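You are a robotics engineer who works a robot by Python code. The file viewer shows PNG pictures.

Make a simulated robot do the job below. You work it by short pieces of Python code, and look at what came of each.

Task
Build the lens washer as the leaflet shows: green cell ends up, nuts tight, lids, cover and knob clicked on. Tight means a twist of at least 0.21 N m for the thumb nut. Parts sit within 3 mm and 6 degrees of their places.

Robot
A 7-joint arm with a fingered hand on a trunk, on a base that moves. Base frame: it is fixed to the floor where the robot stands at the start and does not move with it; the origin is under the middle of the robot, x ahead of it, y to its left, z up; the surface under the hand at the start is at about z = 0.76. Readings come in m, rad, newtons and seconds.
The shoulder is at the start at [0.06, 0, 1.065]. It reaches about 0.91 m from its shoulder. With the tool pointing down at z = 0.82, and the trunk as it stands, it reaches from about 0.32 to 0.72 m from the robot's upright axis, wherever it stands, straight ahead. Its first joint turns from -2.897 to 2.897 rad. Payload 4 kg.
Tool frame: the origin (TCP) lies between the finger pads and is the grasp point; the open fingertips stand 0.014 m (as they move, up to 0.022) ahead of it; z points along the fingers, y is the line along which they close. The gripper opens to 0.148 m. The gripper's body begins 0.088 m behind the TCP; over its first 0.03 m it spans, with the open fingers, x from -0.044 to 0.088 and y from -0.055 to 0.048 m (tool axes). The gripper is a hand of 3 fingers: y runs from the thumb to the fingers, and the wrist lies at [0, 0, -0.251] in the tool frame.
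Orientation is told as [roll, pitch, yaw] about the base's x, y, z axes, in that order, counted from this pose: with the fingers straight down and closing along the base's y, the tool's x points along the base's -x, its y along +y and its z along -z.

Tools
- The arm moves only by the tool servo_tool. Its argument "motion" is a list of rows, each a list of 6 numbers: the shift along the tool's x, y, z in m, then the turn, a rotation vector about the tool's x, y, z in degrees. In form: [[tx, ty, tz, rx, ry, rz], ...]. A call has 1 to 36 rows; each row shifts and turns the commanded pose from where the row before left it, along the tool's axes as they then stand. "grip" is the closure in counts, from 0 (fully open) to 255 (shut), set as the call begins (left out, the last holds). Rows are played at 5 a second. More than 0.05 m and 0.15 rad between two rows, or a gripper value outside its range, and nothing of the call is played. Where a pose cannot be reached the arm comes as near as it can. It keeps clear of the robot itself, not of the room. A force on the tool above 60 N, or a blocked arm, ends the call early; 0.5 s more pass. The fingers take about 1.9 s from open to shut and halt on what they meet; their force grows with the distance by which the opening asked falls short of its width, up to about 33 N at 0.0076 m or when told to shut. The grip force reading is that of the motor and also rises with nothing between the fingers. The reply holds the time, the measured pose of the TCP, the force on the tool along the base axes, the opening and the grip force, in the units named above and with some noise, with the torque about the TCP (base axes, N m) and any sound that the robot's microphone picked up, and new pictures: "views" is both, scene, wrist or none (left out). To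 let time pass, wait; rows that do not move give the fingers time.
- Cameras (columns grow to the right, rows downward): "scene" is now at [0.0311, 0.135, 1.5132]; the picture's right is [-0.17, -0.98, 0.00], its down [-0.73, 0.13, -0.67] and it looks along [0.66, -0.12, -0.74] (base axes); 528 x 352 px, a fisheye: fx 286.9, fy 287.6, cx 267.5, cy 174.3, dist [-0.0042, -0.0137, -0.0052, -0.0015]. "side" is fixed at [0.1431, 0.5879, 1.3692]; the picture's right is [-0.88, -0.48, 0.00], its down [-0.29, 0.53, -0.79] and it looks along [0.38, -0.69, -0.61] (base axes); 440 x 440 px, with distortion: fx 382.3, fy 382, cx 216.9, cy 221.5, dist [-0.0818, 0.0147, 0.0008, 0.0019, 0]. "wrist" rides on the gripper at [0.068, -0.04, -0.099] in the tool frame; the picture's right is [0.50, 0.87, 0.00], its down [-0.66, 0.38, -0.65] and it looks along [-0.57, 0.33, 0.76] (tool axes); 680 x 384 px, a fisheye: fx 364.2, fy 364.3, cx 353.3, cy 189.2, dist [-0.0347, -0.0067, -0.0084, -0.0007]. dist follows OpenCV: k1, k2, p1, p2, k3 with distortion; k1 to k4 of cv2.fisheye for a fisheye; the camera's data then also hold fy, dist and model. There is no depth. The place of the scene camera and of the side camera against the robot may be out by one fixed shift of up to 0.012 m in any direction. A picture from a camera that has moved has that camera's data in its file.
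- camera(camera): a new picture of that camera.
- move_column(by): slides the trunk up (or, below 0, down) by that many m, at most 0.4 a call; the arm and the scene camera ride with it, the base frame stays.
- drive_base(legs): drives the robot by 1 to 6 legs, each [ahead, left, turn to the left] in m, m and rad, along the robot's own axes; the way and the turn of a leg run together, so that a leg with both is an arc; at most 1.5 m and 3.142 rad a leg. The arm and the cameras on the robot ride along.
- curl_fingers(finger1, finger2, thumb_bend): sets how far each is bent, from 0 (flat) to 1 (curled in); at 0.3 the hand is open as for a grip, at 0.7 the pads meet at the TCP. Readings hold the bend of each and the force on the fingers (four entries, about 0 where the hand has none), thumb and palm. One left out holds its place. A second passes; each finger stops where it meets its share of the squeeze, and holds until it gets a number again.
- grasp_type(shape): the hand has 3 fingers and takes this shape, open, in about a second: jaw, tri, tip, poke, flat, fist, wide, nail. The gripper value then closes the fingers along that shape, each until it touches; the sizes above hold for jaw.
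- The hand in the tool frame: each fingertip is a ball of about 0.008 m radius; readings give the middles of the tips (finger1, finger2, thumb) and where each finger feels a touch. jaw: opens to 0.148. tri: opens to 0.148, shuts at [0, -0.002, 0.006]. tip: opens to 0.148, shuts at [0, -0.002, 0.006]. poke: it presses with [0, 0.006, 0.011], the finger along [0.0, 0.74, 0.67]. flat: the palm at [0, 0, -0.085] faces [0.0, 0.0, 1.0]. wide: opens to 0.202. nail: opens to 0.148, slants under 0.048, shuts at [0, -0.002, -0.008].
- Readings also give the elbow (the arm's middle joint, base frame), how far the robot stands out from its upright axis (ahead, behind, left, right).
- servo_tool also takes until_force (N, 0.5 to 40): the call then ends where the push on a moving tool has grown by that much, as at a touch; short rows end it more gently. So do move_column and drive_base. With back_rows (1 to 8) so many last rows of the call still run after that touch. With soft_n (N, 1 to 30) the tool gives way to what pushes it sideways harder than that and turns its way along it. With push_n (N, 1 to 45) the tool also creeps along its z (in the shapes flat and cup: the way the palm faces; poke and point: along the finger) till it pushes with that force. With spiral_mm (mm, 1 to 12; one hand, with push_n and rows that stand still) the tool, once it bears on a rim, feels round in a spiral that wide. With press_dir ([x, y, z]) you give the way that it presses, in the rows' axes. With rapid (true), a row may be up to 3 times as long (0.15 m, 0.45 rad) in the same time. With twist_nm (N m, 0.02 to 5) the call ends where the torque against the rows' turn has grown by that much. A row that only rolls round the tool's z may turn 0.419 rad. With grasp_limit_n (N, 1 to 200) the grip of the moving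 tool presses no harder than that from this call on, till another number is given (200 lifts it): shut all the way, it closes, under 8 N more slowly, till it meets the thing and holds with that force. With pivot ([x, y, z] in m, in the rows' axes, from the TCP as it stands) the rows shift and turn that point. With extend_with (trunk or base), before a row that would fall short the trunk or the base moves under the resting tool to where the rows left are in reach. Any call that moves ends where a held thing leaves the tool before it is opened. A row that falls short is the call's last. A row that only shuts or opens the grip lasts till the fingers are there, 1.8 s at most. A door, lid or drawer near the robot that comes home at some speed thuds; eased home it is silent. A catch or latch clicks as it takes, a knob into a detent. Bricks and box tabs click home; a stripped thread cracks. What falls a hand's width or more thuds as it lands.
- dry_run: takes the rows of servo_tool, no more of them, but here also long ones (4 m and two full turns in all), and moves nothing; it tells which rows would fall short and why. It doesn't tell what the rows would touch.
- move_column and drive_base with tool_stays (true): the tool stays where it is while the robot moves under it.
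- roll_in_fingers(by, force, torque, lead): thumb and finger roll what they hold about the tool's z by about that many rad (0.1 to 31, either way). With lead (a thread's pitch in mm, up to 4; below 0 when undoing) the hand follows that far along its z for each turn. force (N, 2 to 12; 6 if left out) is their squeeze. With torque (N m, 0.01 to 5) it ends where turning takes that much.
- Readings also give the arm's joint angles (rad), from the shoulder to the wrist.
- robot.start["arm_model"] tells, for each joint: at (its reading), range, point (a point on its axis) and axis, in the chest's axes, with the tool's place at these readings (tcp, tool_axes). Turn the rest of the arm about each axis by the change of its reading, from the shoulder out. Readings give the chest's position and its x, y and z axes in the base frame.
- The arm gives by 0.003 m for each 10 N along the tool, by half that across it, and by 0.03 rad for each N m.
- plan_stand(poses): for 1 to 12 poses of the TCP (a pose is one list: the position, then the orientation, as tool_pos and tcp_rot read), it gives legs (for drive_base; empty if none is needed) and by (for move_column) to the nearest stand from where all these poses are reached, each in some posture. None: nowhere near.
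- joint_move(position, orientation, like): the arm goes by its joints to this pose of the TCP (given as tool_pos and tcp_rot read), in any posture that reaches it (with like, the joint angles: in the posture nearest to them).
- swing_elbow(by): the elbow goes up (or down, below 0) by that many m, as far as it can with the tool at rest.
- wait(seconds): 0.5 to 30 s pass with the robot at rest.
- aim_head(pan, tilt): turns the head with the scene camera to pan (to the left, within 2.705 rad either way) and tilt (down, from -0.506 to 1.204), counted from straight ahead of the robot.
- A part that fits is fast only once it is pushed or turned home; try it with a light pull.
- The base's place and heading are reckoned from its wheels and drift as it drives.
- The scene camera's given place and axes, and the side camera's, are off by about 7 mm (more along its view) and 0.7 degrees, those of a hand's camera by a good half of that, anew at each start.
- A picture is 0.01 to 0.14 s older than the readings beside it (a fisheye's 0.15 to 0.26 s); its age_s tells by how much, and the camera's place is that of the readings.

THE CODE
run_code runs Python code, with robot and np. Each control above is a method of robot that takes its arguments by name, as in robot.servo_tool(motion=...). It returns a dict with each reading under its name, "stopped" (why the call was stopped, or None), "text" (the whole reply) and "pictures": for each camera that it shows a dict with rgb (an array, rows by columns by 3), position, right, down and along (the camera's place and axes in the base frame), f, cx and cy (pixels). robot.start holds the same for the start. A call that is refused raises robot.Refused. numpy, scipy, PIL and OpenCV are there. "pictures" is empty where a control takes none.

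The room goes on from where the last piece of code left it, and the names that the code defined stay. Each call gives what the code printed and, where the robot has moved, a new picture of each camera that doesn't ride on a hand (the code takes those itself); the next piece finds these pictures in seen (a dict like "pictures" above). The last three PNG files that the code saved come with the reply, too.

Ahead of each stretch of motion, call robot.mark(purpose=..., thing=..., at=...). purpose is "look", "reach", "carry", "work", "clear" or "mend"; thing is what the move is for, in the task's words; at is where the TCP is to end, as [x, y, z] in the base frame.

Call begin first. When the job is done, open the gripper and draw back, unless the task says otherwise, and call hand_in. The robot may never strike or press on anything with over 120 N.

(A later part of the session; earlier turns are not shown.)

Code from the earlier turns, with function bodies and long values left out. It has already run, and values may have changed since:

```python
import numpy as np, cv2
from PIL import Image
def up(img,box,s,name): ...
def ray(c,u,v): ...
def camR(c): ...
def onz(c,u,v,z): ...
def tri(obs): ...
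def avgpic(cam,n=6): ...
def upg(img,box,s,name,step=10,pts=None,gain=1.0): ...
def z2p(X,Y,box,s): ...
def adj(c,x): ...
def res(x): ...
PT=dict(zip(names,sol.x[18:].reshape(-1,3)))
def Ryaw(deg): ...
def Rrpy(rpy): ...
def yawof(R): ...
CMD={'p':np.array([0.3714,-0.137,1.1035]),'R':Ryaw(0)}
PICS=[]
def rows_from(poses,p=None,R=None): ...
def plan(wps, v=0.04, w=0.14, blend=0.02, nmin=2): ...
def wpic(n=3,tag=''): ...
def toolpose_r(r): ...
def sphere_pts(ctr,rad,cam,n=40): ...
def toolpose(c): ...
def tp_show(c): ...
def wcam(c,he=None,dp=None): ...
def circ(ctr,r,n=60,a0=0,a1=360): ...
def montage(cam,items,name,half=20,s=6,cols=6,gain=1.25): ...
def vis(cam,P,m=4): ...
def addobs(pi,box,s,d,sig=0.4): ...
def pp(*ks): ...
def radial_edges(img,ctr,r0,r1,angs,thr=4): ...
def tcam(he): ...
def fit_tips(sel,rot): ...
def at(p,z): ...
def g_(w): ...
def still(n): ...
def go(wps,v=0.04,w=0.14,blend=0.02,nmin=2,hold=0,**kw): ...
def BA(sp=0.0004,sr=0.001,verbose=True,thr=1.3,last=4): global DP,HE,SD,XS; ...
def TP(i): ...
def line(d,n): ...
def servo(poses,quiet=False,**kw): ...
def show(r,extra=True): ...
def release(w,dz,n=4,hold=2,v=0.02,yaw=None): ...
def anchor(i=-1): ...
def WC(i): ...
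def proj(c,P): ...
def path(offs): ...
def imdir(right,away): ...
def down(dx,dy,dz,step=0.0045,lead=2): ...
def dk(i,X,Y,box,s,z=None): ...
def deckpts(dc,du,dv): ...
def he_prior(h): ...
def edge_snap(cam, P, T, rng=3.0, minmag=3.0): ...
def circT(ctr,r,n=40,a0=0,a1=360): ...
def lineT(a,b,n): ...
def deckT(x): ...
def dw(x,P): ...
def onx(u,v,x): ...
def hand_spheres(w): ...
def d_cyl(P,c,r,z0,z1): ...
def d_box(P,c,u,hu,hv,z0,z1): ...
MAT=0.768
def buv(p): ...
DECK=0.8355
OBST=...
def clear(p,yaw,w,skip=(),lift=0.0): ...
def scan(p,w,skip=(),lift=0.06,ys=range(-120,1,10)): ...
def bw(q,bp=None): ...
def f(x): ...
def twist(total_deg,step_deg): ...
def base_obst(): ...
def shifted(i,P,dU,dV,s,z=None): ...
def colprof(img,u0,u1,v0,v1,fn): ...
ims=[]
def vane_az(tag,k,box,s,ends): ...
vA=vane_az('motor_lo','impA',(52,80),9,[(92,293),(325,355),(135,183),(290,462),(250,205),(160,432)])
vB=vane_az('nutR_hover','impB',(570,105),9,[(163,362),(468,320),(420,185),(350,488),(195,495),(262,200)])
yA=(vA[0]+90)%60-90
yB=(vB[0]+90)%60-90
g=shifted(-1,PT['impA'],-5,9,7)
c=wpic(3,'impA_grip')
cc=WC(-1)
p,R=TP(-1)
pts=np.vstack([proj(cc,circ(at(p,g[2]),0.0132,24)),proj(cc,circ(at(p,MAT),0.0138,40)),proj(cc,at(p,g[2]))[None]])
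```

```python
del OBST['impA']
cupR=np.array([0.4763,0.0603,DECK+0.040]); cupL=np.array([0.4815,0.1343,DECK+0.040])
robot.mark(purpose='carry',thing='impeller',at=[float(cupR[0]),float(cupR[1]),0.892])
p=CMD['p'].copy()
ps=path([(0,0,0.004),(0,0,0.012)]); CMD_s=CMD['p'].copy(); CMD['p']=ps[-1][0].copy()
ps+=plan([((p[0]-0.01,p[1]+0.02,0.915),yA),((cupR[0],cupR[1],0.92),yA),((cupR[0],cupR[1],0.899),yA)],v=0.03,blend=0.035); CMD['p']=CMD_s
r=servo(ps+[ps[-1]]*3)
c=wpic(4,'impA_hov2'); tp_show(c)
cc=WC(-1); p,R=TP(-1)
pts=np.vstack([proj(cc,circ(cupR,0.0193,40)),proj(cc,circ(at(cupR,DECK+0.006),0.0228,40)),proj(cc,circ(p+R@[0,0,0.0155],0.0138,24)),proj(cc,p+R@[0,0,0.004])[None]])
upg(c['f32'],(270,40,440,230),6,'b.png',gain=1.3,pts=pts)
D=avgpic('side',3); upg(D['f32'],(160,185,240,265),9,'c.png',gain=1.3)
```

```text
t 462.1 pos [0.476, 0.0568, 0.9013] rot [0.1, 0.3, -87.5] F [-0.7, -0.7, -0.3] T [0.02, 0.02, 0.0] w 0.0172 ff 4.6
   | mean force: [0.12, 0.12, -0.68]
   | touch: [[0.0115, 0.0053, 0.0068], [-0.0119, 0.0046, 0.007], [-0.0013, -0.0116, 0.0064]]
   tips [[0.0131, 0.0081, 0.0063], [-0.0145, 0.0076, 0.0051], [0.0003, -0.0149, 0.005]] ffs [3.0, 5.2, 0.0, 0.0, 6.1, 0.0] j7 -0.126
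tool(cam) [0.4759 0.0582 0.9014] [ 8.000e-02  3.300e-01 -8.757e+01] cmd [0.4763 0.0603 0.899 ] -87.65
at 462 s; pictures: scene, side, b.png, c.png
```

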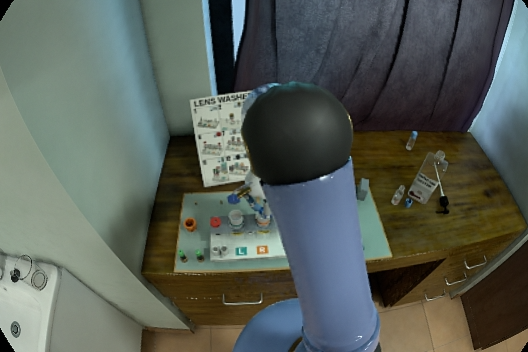

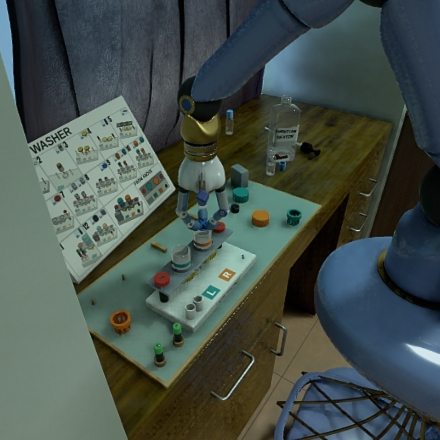

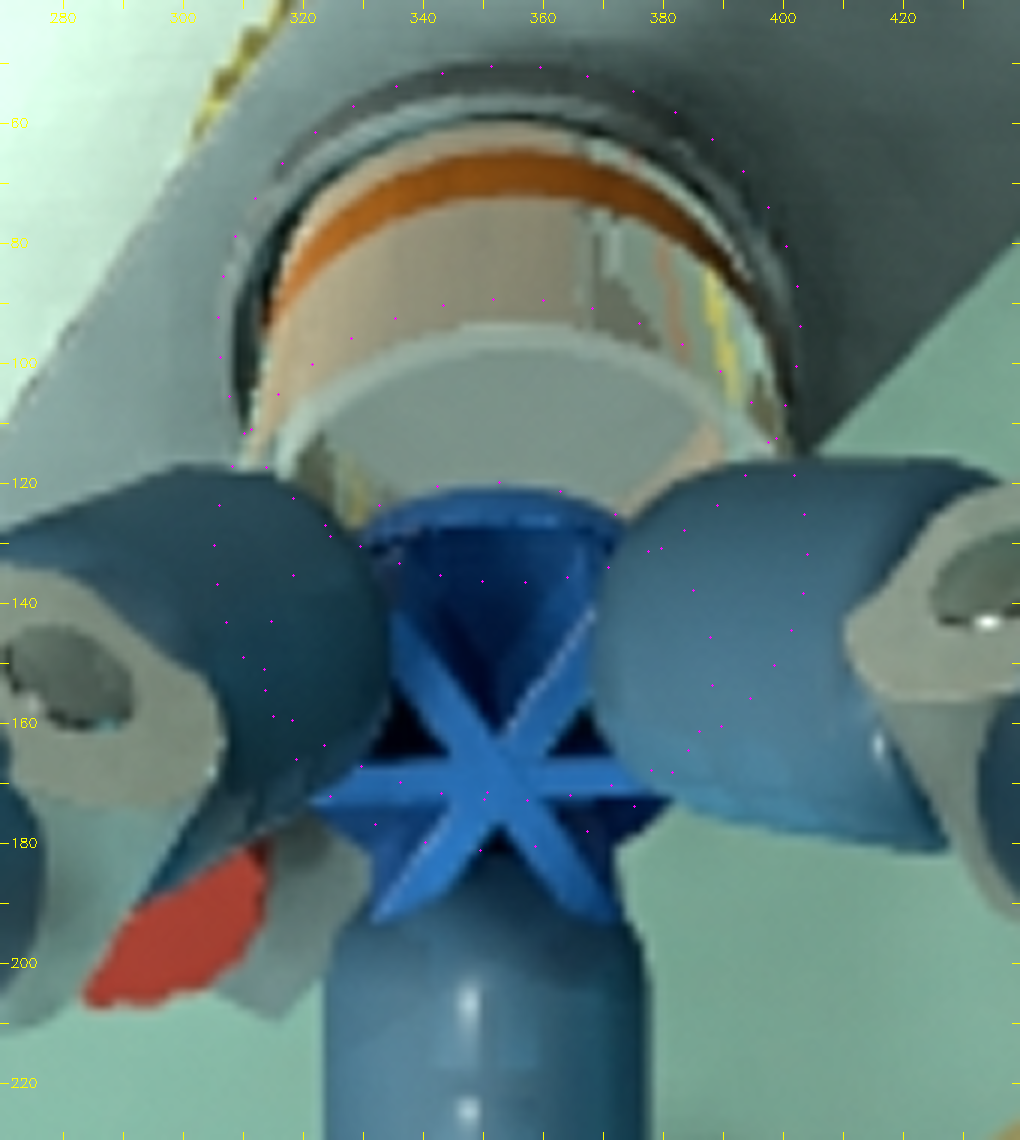

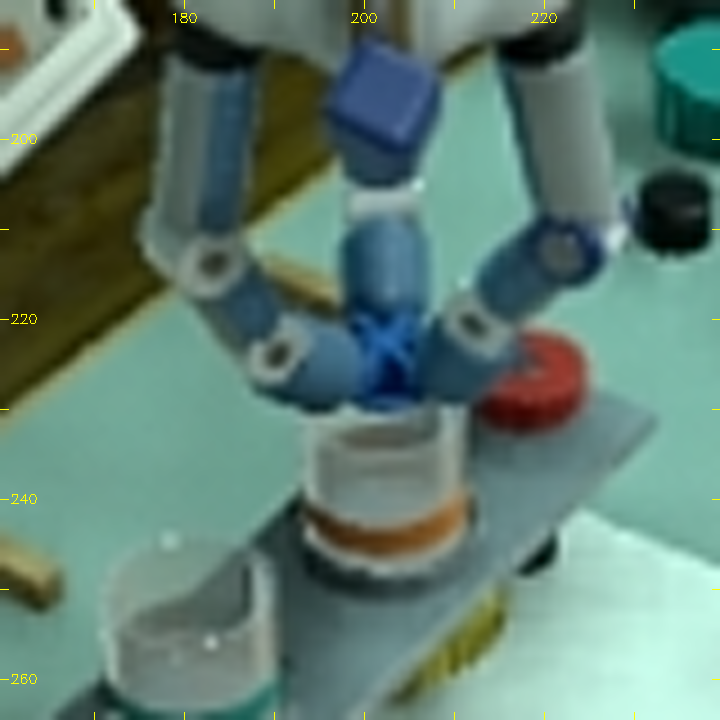

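```python
import inspect
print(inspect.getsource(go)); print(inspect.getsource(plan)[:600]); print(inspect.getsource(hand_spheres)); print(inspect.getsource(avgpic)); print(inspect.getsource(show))
c=wpic(3,'impA_hov3'); tp_show(c)
W=WC(len(PICS)-1)
pts=np.vstack([proj(W,circ(cupR,0.0193,40)),proj(W,circ(cupL,0.0193,40))])
upg(c['rgb'],(230,100,480,330),4,'a.png',pts=pts,gain=1.2)
s=avgpic('side',3)
upg(s['rgb'],(130,130,300,300),5,'b.png')
Image.fromarray(c['rgb'].astype(np.uint8)).save('c.png')
```

```text
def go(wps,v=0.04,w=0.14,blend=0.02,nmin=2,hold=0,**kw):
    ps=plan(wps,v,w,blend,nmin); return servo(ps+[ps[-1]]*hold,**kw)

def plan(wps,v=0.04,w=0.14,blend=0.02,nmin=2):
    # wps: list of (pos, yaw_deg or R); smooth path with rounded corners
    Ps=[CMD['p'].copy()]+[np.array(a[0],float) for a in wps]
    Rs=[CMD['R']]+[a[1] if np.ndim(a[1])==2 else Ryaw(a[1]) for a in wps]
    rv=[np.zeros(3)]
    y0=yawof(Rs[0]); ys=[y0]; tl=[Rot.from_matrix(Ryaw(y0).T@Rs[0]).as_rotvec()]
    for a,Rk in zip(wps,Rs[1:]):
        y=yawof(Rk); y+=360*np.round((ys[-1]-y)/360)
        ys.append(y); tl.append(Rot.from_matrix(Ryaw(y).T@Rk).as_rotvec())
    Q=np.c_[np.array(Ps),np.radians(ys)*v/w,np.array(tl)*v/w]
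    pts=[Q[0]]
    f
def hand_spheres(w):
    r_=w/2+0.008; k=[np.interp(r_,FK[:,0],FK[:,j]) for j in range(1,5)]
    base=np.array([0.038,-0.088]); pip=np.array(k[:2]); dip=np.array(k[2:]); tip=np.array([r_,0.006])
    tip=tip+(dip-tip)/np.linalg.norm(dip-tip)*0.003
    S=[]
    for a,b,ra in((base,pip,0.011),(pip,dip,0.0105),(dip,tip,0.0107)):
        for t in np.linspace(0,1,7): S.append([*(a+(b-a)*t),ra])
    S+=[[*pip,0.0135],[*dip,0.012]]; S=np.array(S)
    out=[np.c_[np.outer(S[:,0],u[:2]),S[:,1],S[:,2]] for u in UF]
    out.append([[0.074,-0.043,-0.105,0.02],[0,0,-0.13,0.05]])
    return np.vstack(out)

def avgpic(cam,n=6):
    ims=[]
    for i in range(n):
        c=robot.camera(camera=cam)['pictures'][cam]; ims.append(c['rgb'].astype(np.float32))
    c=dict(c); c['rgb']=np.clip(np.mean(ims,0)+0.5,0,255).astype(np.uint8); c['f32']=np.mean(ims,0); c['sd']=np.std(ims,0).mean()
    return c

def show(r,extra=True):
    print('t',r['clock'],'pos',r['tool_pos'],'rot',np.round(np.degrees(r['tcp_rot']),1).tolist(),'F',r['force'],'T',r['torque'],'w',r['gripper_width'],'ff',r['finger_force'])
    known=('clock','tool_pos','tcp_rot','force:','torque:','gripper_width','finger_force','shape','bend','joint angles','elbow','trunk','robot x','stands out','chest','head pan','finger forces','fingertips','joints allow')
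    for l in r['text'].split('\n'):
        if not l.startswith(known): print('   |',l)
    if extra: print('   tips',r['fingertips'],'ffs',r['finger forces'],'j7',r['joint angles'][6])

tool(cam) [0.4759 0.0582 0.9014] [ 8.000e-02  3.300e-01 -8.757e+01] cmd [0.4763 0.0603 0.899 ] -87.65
at 462 s; pictures: a.png, b.png, c.png
```

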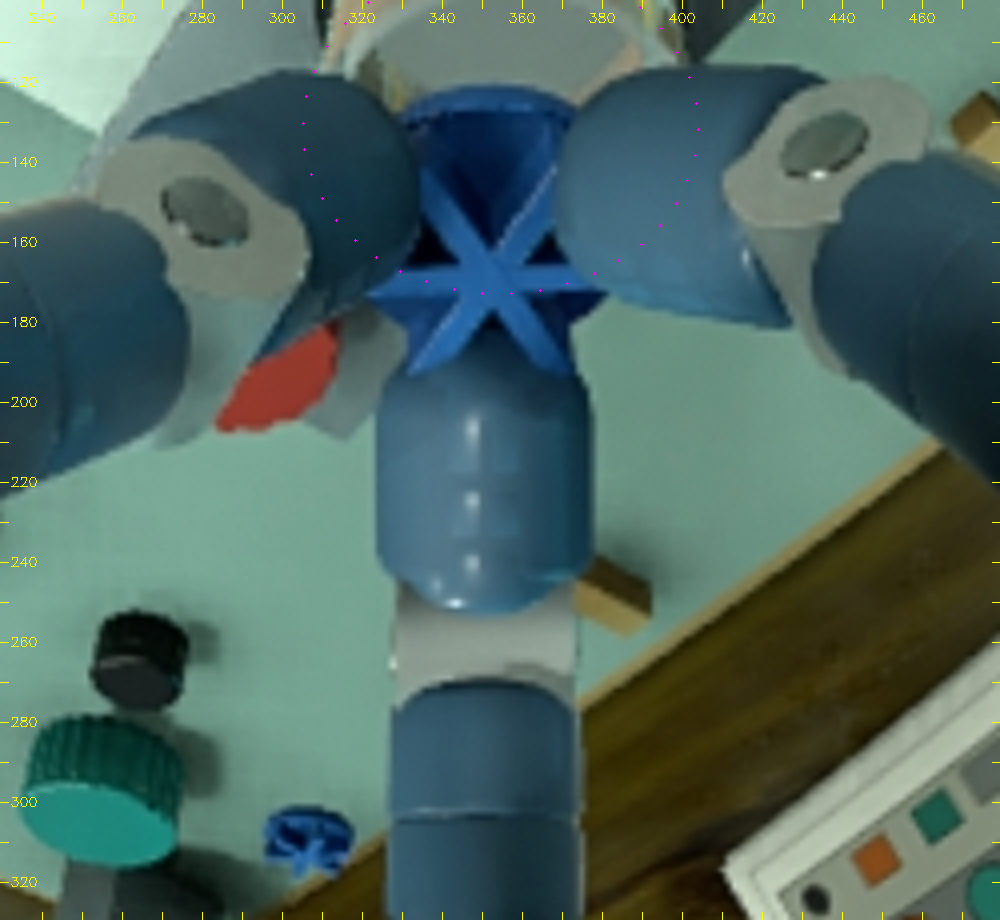

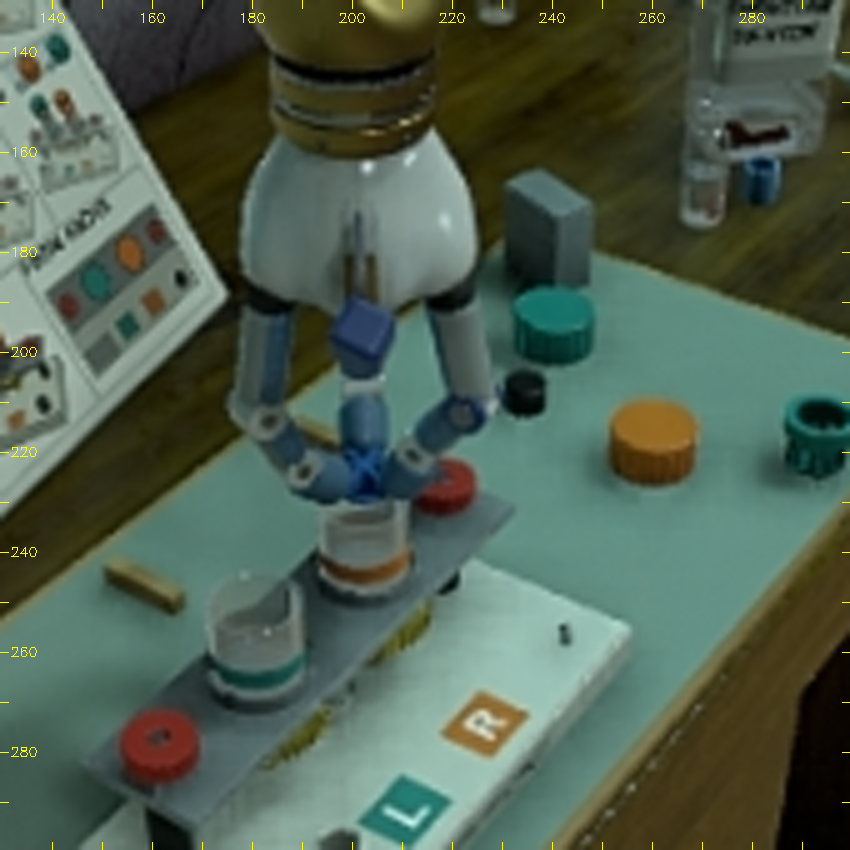

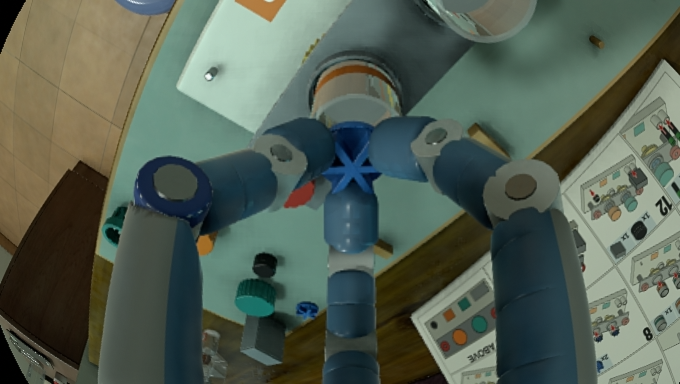

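```python
anchor()
d=imdir(0.001,-0.0005)
robot.mark(purpose="carry",thing="impeller into the orange cup",at=[float(CMD['p'][0]+d[0]),float(CMD['p'][1]+d[1]),0.890])
r=servo(down(d[0],d[1],-0.013,step=0.003,lead=1),until_force=2.5)
c=wpic(3,'impA_low'); tp_show(c)
W=WC(len(PICS)-1)
pts=np.vstack([proj(W,circ(cupR,0.0193,40)),proj(W,circ(cupL,0.0193,40))])
upg(c['rgb'],(250,60,460,260),4,'a.png',pts=pts,gain=1.2)
s=avgpic('side',3)
upg(s['rgb'],(160,190,250,280),9,'b.png')
```

```text
t 464.0 pos [0.4765, 0.0576, 0.8892] rot [0.1, 0.3, -87.6] F [0.6, -0.6, 1.1] T [0.0, 0.01, -0.04] w 0.0173 ff 5.1
   | touch: [[0.0119, 0.0058, 0.0087], [-0.0121, 0.0037, 0.0071], [-0.001, -0.0122, 0.0072]]
   | stopped in row 6: the force on the tool changed by as much as was asked; the commanded pose now lies on the row's line, as far along as the tool got
   tips [[0.0132, 0.007, 0.0047], [-0.0146, 0.0077, 0.0048], [0.0003, -0.0149, 0.005]] ffs [4.0, 5.8, 0.1, 0.1, 7.6, 0.1] j7 -0.133
tool(cam) [0.4766 0.0598 0.8884] [  0.1    0.28 -87.5 ] cmd [0.4765 0.0592 0.8892] -87.65
at 464 s; pictures: scene, side, a.png, b.png
```

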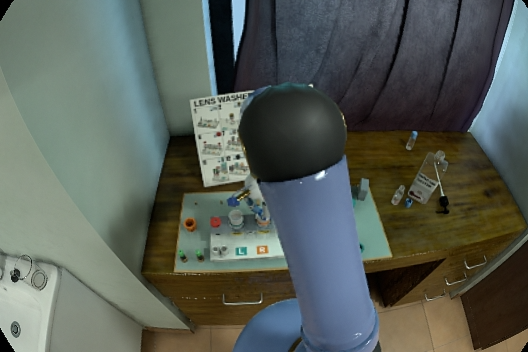

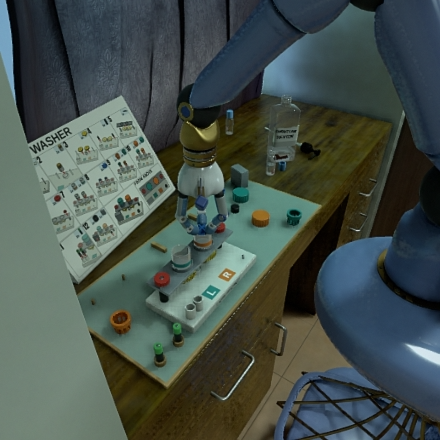

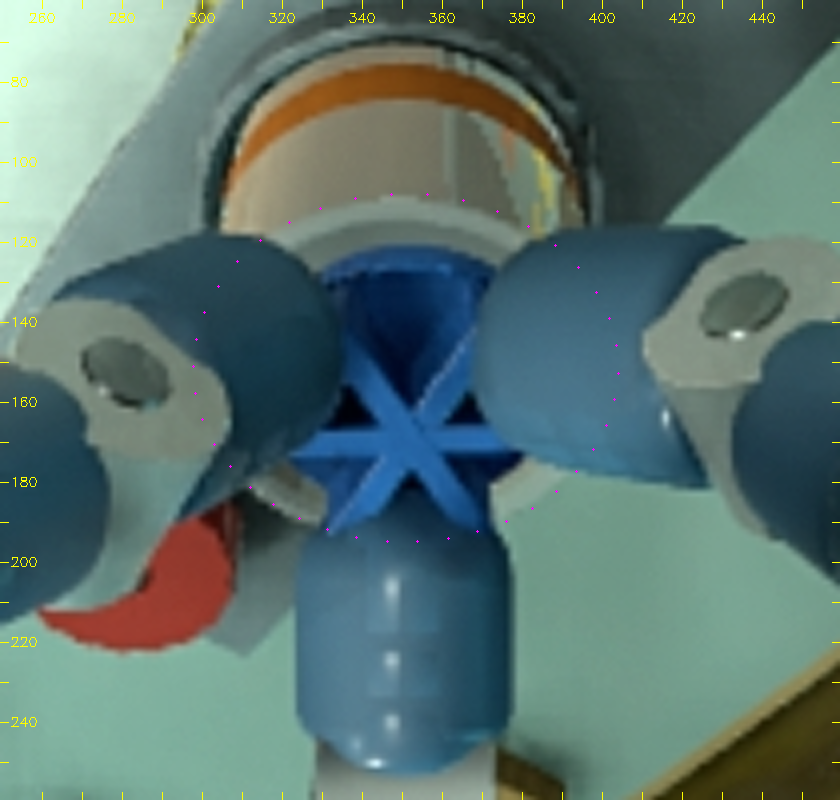

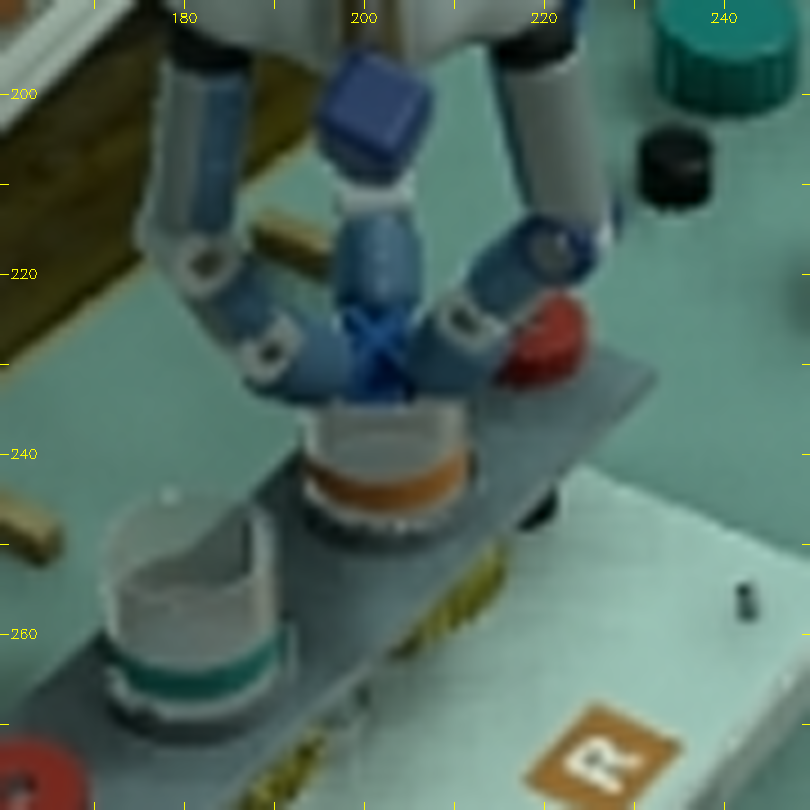

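```python
robot.mark(purpose="clear",thing="impeller in the orange cup",at=[float(CMD['p'][0]),float(CMD['p'][1]),float(CMD['p'][2]+0.04)])
r=servo(path([(0,0,z) for z in (0.0008,0.001,0.001,0.001,0.006,0.018,0.032,0.04,0.04,0.04)]),grip=g_(0.038))
c=wpic(3,'impA_in'); tp_show(c)
W=WC(len(PICS)-1)
pts=np.vstack([proj(W,circ(cupR,0.0193,40)),proj(W,circ(at(cupR,0.8385),0.014,40))])
upg(c['rgb'],(270,10,440,180),5,'a.png',pts=pts,gain=1.3)
s=avgpic('side',3)
upg(s['rgb'],(160,190,250,280),9,'b.png',gain=1.3)
Image.fromarray(c['rgb'].astype(np.uint8)).save('c.png')
```

```text
t 466.9 pos [0.476, 0.0608, 0.9304] rot [0.1, 0.3, -87.6] F [-0.8, 0.0, -0.5] T [-0.02, -0.01, -0.02] w 0.0388 ff 0.1
   | mean force: [-0.06, -0.04, 0.44]
   tips [[0.023, 0.0128, 0.0066], [-0.0241, 0.0136, 0.0065], [0.0, -0.0274, 0.0064]] ffs [0.0, 0.0, 0.1, 0.0, 0.0, 0.0] j7 -0.089
tool(cam) [0.4763 0.0599 0.9298] [ 8.000e-02  2.600e-01 -8.748e+01] cmd [0.4765 0.0592 0.9292] -87.65
at 467 s; pictures: scene, side, a.png, b.png, c.png
```

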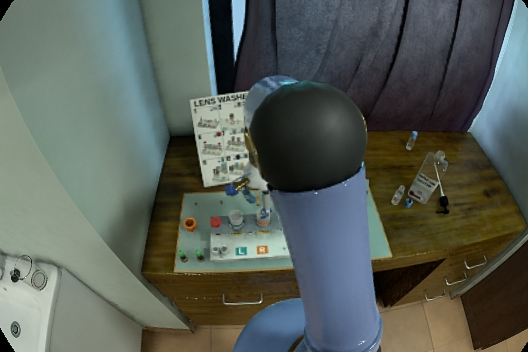

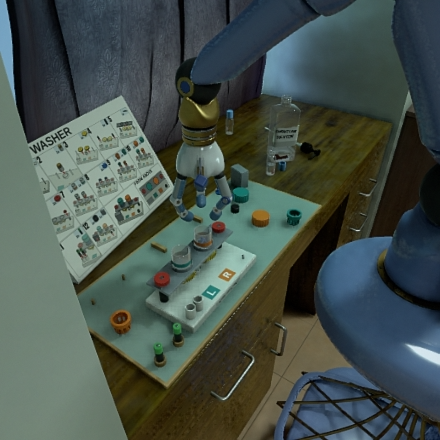

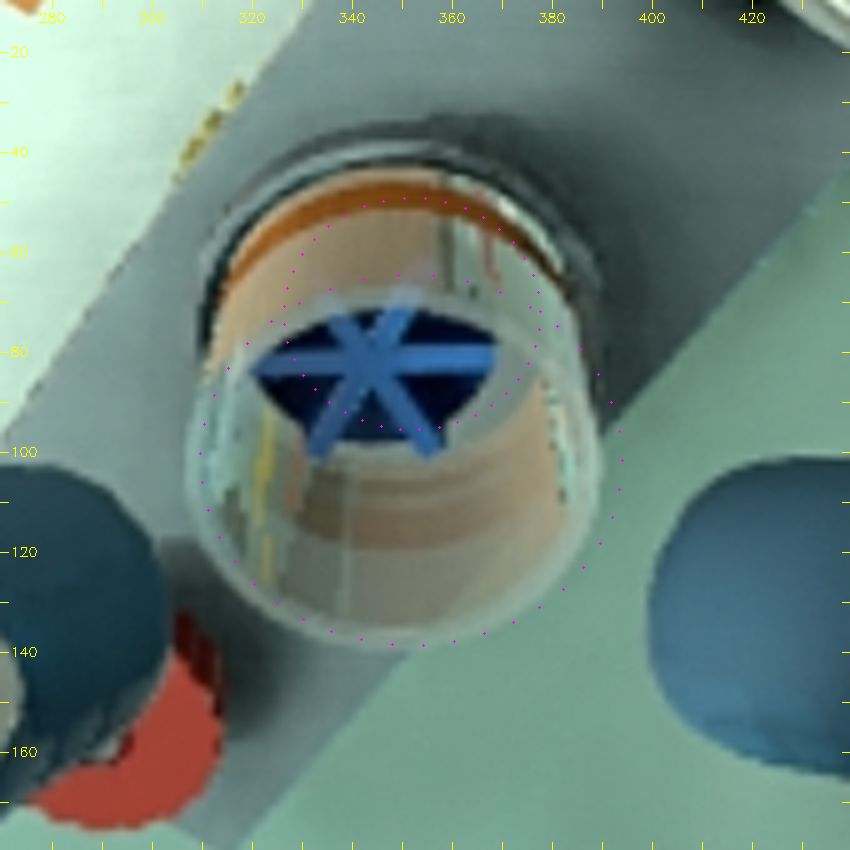

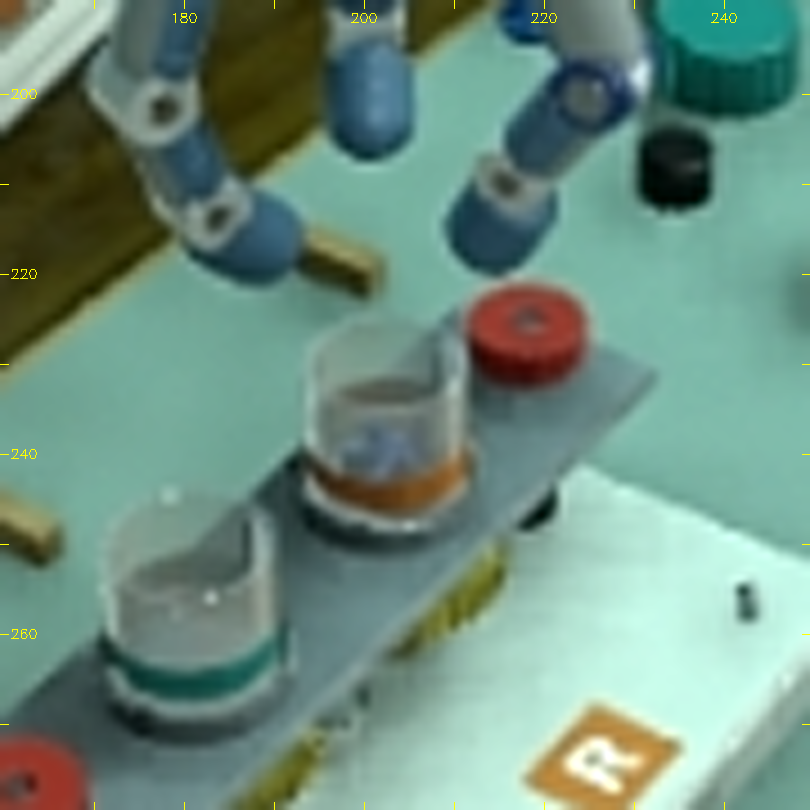

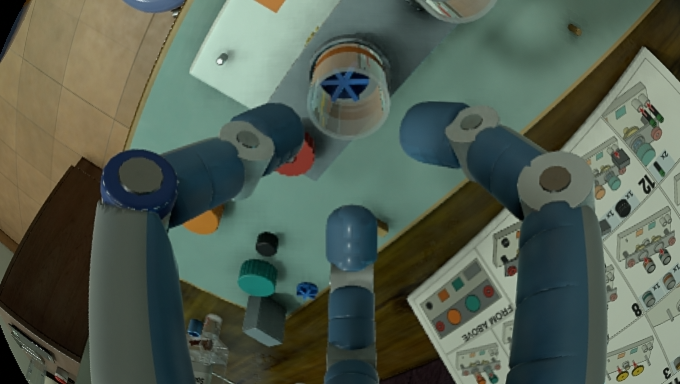

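```python
c=wpic(10,'impA_in2'); i=len(PICS)-1; W=WC(i)
upg(c['rgb'],(300,55,396,146),10,'a.png',gain=1.5,step=5)
```

```text
at 467 s; pictures: a.png
```

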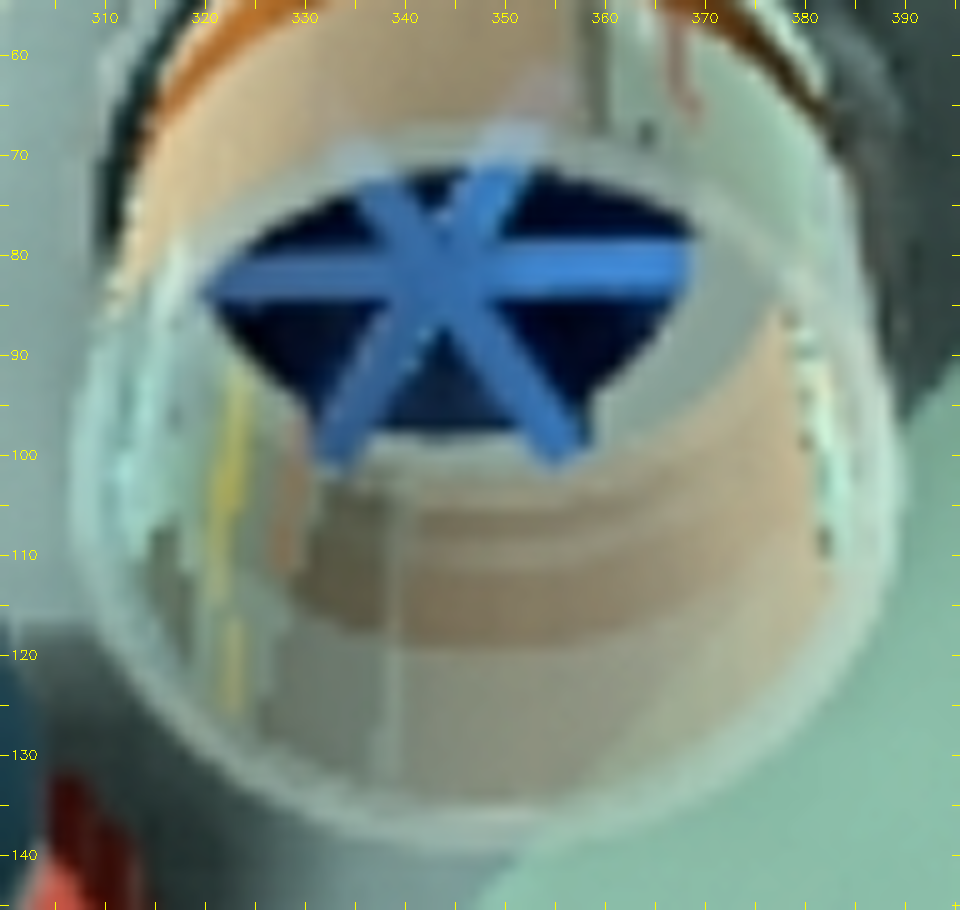

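```python
from scipy.optimize import least_squares
def fitcirc(W,pp_,box,s,z):
    P=np.array([onz(W,*z2p(X,Y,box,s),z) for X,Y in pp_])
    f=lambda x: np.linalg.norm(P[:,:2]-x[:2],axis=1)-x[2]
    o=least_squares(f,[*P[:,:2].mean(0),0.018]); return o.x,np.round(o.fun*1e3,2)
box=(300,55,396,146)
outer=[(68,490),(130,680),(210,765),(330,825),(480,847),(620,828),(760,750),(860,640),(905,480),(480,118),(640,150),(740,205)]
inner=[(480,166),(600,185),(690,220),(260,230),(330,192),(480,803),(330,780)]
xo,ro=fitcirc(W,outer,box,10,0.8755); xi,ri=fitcirc(W,inner,box,10,0.8755); print(xo,ro,xi,ri)
for z in (0.847,0.849,0.851):
    h=onz(W,*z2p(438,272,box,10),z); t=[onz(W,*z2p(X,Y,box,10),z) for X,Y in [(690,265),(325,472),(565,462)]]
    print(z,np.round((h[:2]-xo[:2])*1e3,2),[round(np.linalg.norm(a-h)*1e3,2) for a in t], 'right/away',np.round([(h[:2]-xo[:2])@imdir(1,0)*1e3,(h[:2]-xo[:2])@imdir(0,1)*1e3],2))
# floor edge and disc edge
for z in (0.8375,0.839,0.841):
    print(z,'floor',fitcirc(W,[(780,310),(740,370),(680,420),(600,465),(480,497),(400,492)],box,10,z)[0]-[*xo[:2],0],'disc',fitcirc(W,[(215,310),(260,360),(300,395),(400,428),(480,430),(600,385),(660,325)],box,10,z)[0]-[*xo[:2],0])
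```

```text
[0.47509665 0.05862913 0.01907463] [-0.1   0.04  0.21  0.06 -0.13 -0.06 -0.27  0.07  0.38  0.08 -0.09 -0.18] [0.47497002 0.05875461 0.01673702] [-0.06 -0.09  0.16 -0.04  0.03 -0.16  0.16]
0.847 [-1.73 -2.14] [np.float64(13.27), np.float64(13.53), np.float64(13.27)] right/away [-2.61  0.89]
0.849 [-2.16 -1.37] [np.float64(13.12), np.float64(13.38), np.float64(13.12)] right/away [-2.55  0.01]
0.851 [-2.58 -0.6 ] [np.float64(12.97), np.float64(13.23), np.float64(12.97)] right/away [-2.5  -0.88]
0.8375 floor [-0.00281493 -0.00025163  0.02060698] disc [-0.00166645 -0.00223107  0.01418376]
0.839 floor [-0.00311091  0.00028369  0.0204416 ] disc [-0.00197166 -0.00167987  0.01406993]
0.841 floor [-0.00350556  0.00099744  0.02022108] disc [-0.00237859 -0.00094493  0.01391815]
at 467 s; pictures: none, as the robot has not moved
```

```python
upg(c['rgb'],(298,28,398,108),10,'a.png',gain=1.7,step=5)
pts=np.vstack([proj(W,circ(at(xo,0.8415),0.023,60)),proj(W,circ(at(xo,0.8415),0.0205,60)),proj(W,circ(at(xo,0.8415),0.019,60))])
upg(c['rgb'],(298,28,398,108),10,'b.png',gain=1.7,step=5,pts=pts)
```

```text
at 467 s; pictures: a.png, b.png
```

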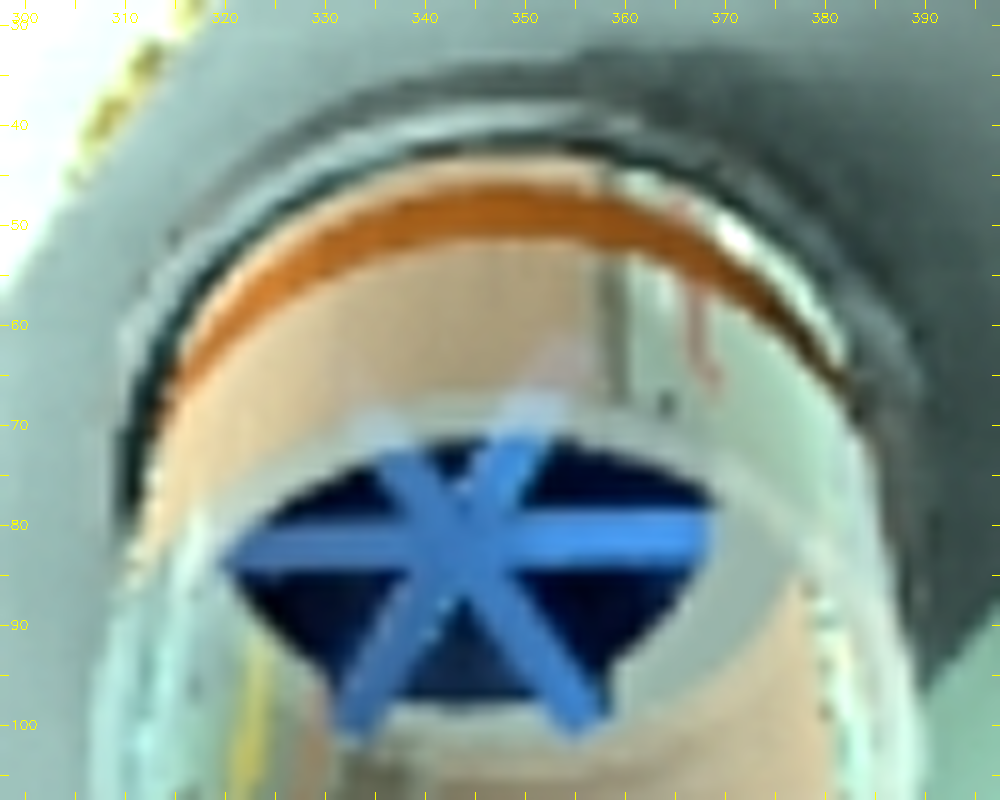

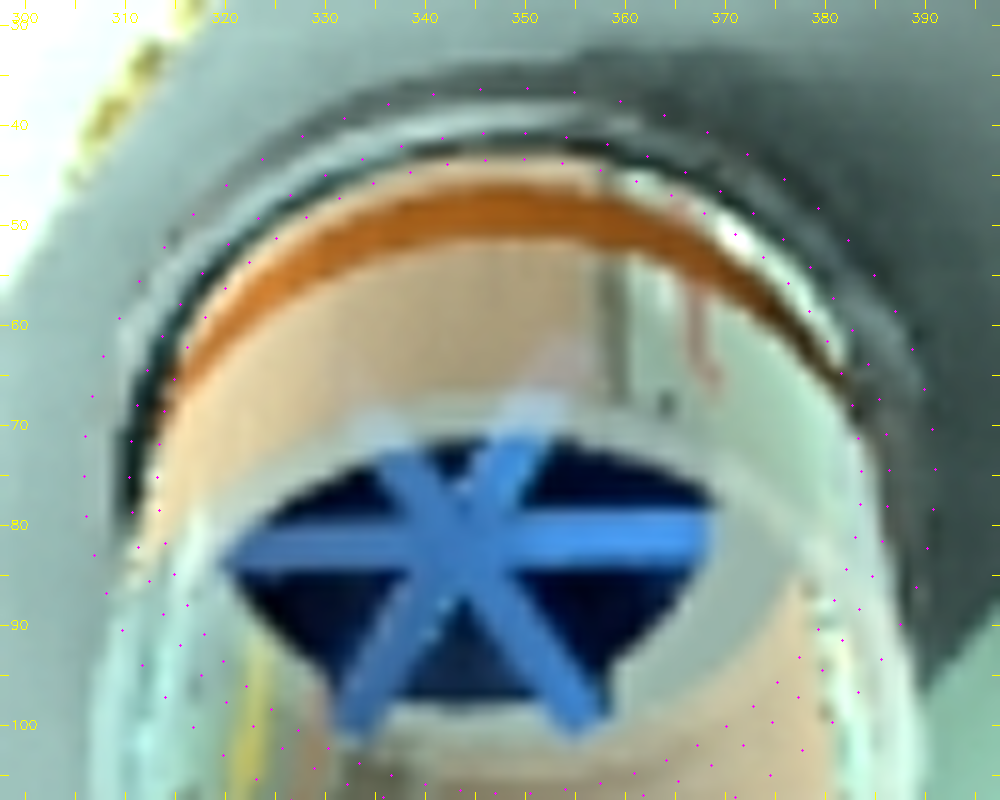

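```python
pB=PT['impB']; print(pB)
for w in (0.036,0.032):
    scan(at(pB,0.7845),w,skip=('impB',),ys=range(-110,-9,5))
    print()
scan(at(cupL,0.889),0.038,skip=('cupT',),ys=range(-110,-9,10))
# look at impB in the current picture
q=proj(W,np.array(pB)); print(q)
upg(c['rgb'],(230,225,340,345),8,'a.png',gain=1.5,pts=np.vstack([proj(W,circ(pB,0.0133,6,40.7,400.7)),proj(W,circ(PT['lidT'],0.0235,24))]))
```

```text
[ 0.59383228 -0.22873542  0.77942921]
-110: 1.1 cover; -105: 0.6 lidT; -100: -0.6 lidT; -95: -1.3 lidT; -90: -1.5 lidT; -85: -1.3 lidT; -80: -0.5 lidT; -75: 0.6 lidT; -70: 2.2 lidT; -65: 4.1 lidT; -60: 2.5 cover; -55: -1.4 cover; -50: -4.0 cover; -45: -5.5 cover; -40: -6.5 cover; -35: -7.2 cover; -30: -7.6 cover; -25: -7.7 cover; -20: -7.5 cover; -15: -7.1 cover; -10: -6.4 cover

-110: 1.6 cover; -105: 1.8 lidT; -100: 0.9 lidT; -95: 0.2 lidT; -90: 0.0 lidT; -85: 0.2 lidT; -80: 0.9 lidT; -75: 1.8 lidT; -70: 3.1 lidT; -65: 4.8 lidT; -60: 2.8 cover; -55: -0.9 cover; -50: -3.3 cover; -45: -4.9 cover; -40: -6.0 cover; -35: -6.8 cover; -30: -7.2 cover; -25: -7.3 cover; -20: -7.2 cover; -15: -6.7 cover; -10: -5.9 cover

-110: 18.7 cupO; -100: 21.1 cupO; -90: 24.5 cupO; -80: 28.1 nutL2; -70: 27.3 nutL2; -60: 27.2 nutL2; -50: 27.8 nutL2; -40: 24.5 cupO; -30: 21.1 cupO; -20: 18.7 cupO; -10: 17.4 cupO
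[306.71922962 294.25019409]
at 467 s; pictures: a.png
```

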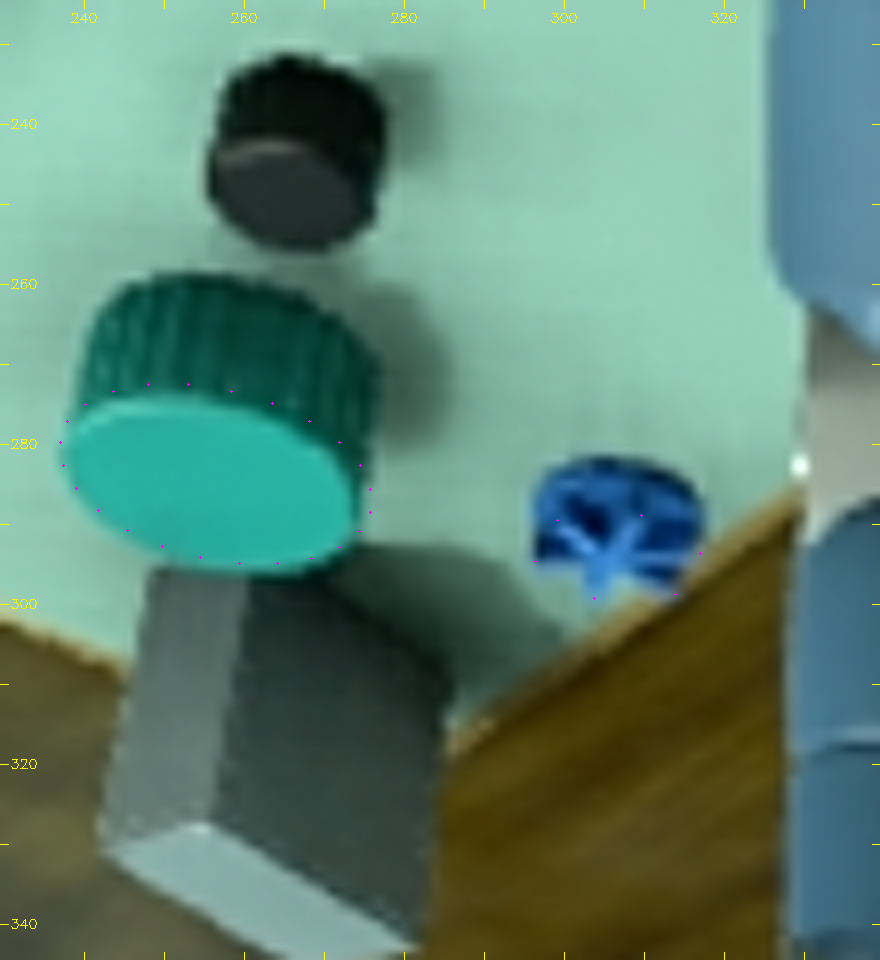

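```python
anchor()
robot.mark(purpose="reach",thing="second impeller",at=[float(pB[0]),float(pB[1]),0.7845])
r=go([((0.56,-0.13,0.915),-72),(at(pB,0.875),-68),(at(pB,0.815),-68)],hold=3,grip=g_(0.034),blend=0.03)
c=wpic(3,'impB_hov'); tp_show(c); i=len(PICS)-1; W=WC(i)
pts=np.vstack([proj(W,circ(pB,0.0133,6,40.7,400.7)),proj(W,np.array(pB))[None],proj(W,circ(PT['lidT'],0.0235,24))])
upg(c['rgb'],(300,70,400,170),9,'a.png',gain=1.4,pts=pts,step=5)
Image.fromarray(c['rgb'].astype(np.uint8)).save('c.png'); print(proj(W,np.array(pB)))
```

```text
t 470.0 pos [0.5946, -0.2292, 0.8148] rot [-0.1, 0.0, -68.0] F [0.6, -0.7, 0.6] T [-0.05, 0.0, 0.01] w 0.032 ff 0.0
   | mean force: [-0.1, -0.41, -0.1]
   tips [[0.0221, 0.0128, 0.007], [-0.0209, 0.0136, 0.0065], [0.0003, -0.0246, 0.0057]] ffs [0.1, 0.0, 0.0, 0.1, 0.0, 0.0] j7 -0.972
tool(cam) [ 0.5928 -0.2283  0.8141] [-5.000e-02 -3.000e-02 -6.805e+01] cmd [ 0.5938 -0.2287  0.815 ] -68.0
[352.04659199 127.84343347]
at 470 s; pictures: scene, side, a.png, c.png
```

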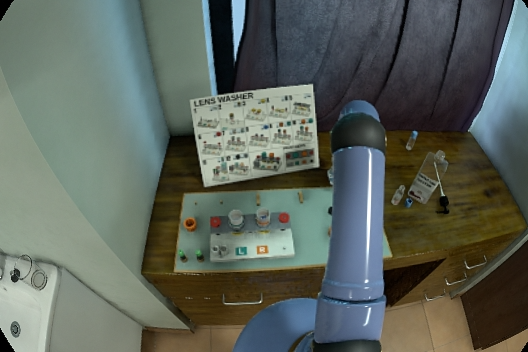

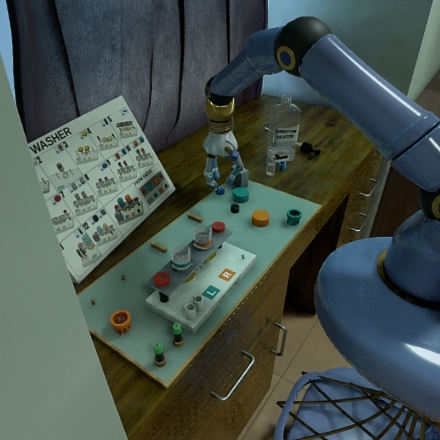

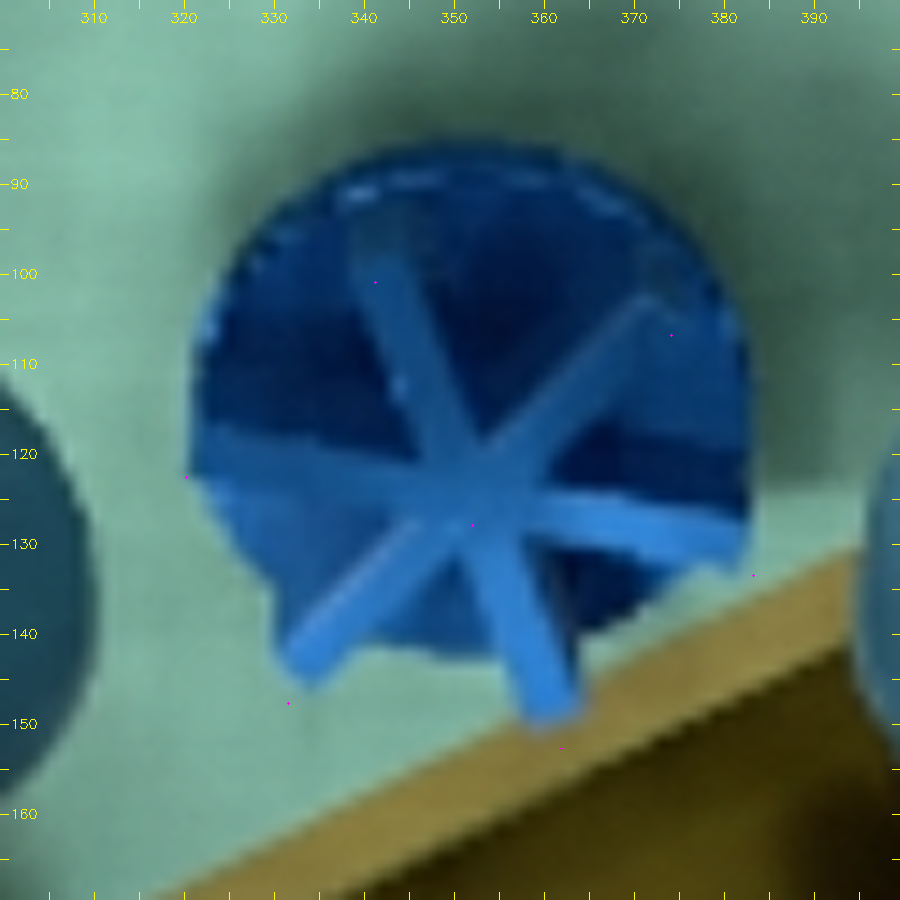

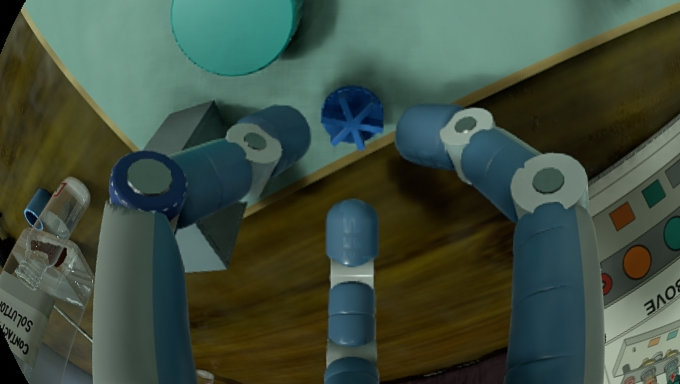

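```python
anchor(); h=onz(W,351.8,125.3,0.7794); d=h[:2]-CMD['p'][:2]; print(h,d)
robot.mark(purpose="reach",thing="second impeller",at=[float(h[0]),float(h[1]),0.7845])
r=go([((h[0],h[1],0.803),-69),((h[0],h[1],0.7845),-70)],v=0.008,until_force=4)
r=servo(still(4),grip=g_(0.008),grasp_limit_n=5)
c=wpic(3,'impB_grip'); tp_show(c)
upg(c['rgb'],(280,100,420,240),6,'a.png',gain=1.4,step=5)
```

```text
[ 0.59281352 -0.22806811  0.7794    ] [-2.30935218e-05  1.85796942e-04]
t 471.8 pos [0.5952, -0.2285, 0.7844] rot [0.2, -0.1, -69.8] F [-0.3, 0.2, 1.0] T [0.0, 0.03, -0.01] w 0.032 ff 0.1
   | touch: [[0.023, 0.0087, 0.0166], -, -]
   tips [[0.0221, 0.0128, 0.007], [-0.0209, 0.0136, 0.0065], [0.0003, -0.0246, 0.0057]] ffs [0.4, 0.1, 0.0, 0.0, 0.0, 0.0] j7 -0.949
t 473.2 pos [0.5946, -0.2282, 0.7857] rot [0.2, -0.1, -69.8] F [0.5, -0.1, 1.4] T [0.03, 0.02, 0.03] w 0.0171 ff 5.1
   | mean force: [0.29, 0.21, 0.94]
   | touch: [[0.0107, 0.0064, 0.0092], [-0.0107, 0.0053, 0.008], [0.0004, -0.0116, 0.0067]]
   tips [[0.0135, 0.008, 0.0062], [-0.0137, 0.0086, 0.0057], [0.0001, -0.016, 0.0059]] ffs [6.1, 4.9, 0.1, 0.0, 4.7, 0.1] j7 -0.949
tool(cam) [ 0.5947 -0.228   0.7855] [  0.23  -0.13 -69.82] cmd [ 0.5928 -0.2281  0.7845] -70.0
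at 473 s; pictures: scene, side, a.png
```

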